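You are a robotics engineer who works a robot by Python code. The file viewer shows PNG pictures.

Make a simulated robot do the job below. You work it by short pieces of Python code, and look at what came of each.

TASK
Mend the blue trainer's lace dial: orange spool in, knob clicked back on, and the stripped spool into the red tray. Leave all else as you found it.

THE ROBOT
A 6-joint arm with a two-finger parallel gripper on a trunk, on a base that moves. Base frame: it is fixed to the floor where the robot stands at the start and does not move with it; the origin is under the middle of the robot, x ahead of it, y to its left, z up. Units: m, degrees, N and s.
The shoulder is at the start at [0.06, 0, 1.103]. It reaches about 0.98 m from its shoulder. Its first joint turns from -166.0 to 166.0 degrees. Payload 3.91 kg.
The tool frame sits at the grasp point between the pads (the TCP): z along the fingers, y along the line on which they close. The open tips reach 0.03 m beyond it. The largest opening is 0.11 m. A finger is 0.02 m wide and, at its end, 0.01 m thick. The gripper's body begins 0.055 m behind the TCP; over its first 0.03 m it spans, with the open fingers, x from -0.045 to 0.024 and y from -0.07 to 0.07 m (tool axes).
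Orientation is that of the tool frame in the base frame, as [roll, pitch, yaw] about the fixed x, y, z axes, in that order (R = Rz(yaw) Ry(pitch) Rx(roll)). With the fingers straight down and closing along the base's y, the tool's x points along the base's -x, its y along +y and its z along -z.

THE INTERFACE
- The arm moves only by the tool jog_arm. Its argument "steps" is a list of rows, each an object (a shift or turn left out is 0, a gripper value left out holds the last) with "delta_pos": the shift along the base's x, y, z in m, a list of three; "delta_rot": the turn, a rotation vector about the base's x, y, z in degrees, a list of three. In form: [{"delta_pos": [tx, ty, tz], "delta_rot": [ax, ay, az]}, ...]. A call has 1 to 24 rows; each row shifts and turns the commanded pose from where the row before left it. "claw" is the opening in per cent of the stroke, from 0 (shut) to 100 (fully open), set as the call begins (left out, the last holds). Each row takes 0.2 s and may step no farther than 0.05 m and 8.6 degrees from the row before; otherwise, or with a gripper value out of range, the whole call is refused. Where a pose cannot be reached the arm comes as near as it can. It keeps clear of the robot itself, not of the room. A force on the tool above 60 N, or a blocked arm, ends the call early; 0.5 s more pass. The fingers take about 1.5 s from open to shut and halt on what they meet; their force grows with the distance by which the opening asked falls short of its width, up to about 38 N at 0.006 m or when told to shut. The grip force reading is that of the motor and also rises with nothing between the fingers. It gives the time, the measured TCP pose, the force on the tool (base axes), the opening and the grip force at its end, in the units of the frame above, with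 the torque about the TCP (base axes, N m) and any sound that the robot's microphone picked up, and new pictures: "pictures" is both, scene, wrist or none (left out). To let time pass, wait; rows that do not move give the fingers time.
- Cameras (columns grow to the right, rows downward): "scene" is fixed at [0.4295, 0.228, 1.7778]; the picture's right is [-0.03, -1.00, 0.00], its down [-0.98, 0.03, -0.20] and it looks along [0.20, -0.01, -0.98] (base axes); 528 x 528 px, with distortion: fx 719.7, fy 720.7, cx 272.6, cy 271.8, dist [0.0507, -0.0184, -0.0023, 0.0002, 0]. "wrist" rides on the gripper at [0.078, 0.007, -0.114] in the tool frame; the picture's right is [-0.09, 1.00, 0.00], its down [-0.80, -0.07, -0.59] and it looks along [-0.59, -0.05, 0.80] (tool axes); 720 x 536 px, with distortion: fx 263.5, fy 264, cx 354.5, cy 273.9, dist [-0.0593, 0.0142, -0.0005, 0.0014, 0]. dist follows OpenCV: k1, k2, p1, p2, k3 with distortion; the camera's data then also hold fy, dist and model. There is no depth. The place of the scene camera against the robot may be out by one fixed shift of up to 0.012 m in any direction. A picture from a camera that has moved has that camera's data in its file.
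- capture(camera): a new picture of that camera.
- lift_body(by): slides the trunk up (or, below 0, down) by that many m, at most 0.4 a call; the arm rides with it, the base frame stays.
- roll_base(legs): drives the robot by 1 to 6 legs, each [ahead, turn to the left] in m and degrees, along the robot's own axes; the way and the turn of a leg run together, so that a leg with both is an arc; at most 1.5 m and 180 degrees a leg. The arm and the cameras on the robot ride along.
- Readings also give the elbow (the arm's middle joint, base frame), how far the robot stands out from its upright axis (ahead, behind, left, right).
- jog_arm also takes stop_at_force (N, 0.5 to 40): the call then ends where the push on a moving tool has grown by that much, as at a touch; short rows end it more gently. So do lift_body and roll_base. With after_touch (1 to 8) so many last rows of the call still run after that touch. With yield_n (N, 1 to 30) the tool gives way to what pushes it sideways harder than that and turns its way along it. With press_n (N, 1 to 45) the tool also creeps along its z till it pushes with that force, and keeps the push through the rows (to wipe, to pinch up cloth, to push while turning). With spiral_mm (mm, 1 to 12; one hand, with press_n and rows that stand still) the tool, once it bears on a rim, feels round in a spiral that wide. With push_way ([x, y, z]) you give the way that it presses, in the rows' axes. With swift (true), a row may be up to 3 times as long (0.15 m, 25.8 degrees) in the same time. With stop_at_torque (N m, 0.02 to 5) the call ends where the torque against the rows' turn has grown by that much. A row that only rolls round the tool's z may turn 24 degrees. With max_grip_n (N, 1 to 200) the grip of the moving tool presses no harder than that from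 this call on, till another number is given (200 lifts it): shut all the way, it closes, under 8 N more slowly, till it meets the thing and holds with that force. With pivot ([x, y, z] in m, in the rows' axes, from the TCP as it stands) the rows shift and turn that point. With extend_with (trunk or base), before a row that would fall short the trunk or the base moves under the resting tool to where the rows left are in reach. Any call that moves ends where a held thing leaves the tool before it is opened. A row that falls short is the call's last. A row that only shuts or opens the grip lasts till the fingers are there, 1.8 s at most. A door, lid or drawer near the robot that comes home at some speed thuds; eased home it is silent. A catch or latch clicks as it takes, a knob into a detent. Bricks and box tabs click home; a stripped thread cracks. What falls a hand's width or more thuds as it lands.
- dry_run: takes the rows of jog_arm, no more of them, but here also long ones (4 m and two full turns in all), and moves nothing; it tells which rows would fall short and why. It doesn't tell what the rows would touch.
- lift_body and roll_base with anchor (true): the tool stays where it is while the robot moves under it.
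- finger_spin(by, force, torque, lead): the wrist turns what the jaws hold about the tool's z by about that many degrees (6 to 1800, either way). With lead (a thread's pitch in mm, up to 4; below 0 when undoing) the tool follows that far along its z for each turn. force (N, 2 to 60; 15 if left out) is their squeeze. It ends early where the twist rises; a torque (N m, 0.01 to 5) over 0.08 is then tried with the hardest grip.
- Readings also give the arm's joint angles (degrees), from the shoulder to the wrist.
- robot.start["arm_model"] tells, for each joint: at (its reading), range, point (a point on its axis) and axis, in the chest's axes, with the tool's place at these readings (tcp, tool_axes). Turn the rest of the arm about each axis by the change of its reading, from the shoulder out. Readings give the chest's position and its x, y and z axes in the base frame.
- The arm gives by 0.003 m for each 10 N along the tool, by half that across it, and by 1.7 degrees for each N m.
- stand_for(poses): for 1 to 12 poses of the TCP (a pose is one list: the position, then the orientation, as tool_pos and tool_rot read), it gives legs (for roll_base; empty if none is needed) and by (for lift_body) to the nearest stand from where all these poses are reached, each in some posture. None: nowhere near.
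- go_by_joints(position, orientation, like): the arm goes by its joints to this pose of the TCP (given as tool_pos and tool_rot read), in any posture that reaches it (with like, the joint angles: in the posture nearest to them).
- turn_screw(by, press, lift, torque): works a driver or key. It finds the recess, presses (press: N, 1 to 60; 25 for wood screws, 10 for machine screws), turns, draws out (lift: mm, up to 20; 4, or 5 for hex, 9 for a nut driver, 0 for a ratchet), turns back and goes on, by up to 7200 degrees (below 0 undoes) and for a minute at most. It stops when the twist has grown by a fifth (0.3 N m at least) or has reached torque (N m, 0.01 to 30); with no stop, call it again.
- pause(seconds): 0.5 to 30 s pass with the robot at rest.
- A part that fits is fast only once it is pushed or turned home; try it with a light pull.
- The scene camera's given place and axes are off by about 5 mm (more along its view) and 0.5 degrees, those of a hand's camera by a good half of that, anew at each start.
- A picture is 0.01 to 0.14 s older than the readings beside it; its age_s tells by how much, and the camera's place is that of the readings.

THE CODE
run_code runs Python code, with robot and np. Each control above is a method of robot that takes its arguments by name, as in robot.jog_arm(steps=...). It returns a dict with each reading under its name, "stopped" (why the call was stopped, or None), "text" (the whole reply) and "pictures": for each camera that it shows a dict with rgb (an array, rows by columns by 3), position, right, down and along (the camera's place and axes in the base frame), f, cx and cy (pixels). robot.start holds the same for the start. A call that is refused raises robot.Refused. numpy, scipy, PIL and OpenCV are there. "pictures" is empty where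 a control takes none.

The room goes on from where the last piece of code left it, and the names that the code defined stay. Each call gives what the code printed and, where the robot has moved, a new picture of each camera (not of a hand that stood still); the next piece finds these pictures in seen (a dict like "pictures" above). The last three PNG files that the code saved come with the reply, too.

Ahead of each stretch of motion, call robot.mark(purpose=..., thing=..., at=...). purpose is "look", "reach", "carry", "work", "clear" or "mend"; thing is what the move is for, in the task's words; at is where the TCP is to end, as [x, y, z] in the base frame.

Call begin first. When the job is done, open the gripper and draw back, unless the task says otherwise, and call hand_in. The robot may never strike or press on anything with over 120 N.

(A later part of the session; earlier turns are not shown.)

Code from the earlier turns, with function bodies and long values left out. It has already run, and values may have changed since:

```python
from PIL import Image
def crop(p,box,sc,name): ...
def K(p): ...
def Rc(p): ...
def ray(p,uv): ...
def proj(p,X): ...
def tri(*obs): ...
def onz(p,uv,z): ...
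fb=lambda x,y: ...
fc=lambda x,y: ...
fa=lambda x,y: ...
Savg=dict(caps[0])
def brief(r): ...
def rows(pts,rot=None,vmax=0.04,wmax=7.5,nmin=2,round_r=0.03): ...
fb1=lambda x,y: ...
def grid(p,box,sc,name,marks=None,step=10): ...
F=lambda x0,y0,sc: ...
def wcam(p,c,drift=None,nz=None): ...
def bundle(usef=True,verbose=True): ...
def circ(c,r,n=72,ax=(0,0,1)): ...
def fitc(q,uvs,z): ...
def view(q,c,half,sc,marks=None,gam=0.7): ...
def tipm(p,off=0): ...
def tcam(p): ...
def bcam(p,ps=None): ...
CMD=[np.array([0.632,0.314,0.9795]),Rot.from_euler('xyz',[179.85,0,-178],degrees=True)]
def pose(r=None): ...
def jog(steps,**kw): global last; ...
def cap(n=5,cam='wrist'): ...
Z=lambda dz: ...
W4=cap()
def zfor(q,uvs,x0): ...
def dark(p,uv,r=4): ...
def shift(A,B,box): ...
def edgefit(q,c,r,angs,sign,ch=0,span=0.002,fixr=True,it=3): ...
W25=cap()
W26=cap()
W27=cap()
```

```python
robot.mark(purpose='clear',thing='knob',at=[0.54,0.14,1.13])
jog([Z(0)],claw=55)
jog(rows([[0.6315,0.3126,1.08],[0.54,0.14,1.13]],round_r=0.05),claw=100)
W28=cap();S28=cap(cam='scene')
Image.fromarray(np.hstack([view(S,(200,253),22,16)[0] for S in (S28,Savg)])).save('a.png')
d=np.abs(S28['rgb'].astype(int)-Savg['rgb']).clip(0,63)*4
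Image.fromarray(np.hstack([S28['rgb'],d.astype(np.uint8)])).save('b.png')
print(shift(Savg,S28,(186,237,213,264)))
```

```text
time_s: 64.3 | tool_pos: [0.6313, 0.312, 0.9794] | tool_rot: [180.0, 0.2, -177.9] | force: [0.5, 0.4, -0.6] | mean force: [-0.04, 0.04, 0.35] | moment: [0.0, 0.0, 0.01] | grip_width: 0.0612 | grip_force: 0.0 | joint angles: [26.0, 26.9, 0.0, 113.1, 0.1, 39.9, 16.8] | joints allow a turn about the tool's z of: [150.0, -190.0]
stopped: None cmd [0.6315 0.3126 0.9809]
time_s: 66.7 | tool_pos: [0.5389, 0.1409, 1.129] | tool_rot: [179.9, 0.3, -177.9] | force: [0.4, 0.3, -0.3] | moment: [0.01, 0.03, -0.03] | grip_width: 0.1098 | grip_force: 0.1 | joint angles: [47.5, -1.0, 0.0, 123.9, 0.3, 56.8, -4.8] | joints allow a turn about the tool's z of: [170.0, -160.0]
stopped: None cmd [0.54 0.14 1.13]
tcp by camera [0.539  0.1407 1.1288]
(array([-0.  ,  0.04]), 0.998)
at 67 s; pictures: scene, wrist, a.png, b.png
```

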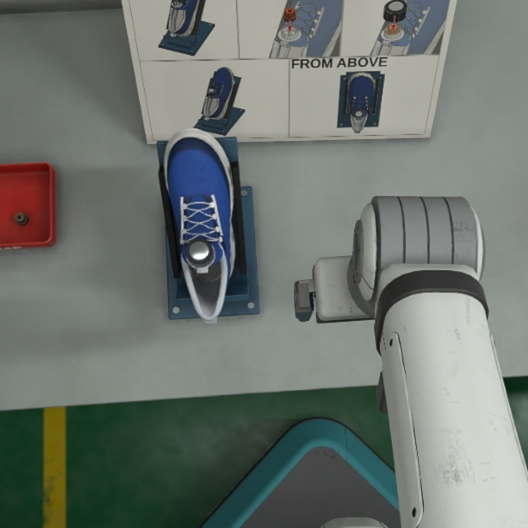

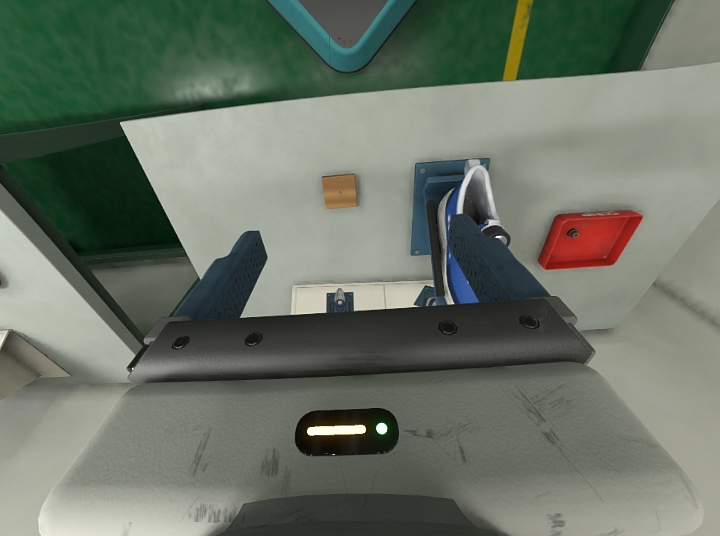

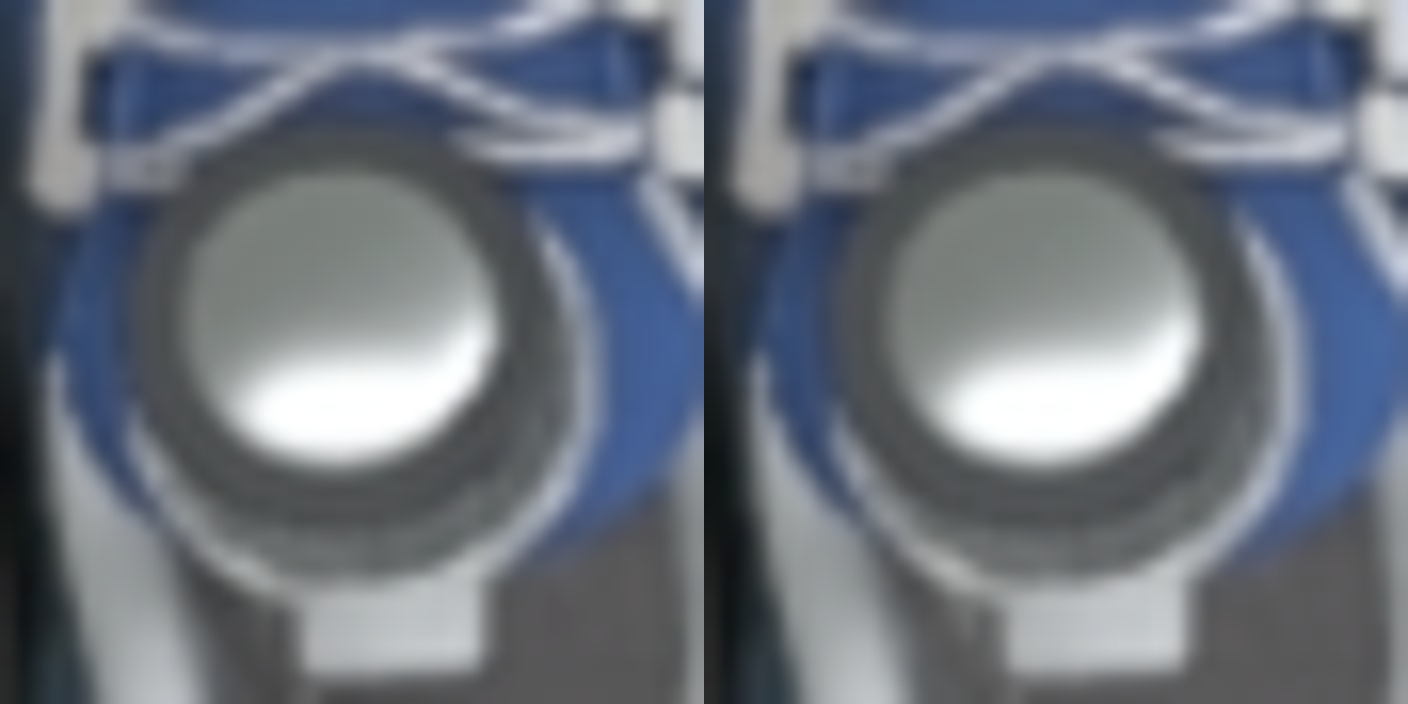

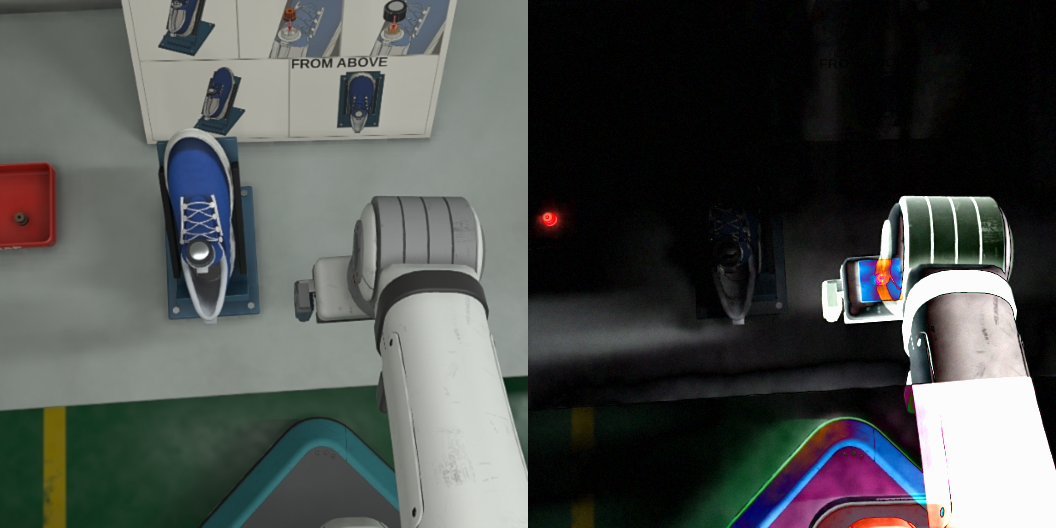

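Request:
hand_in()

```text
Handed in.
```

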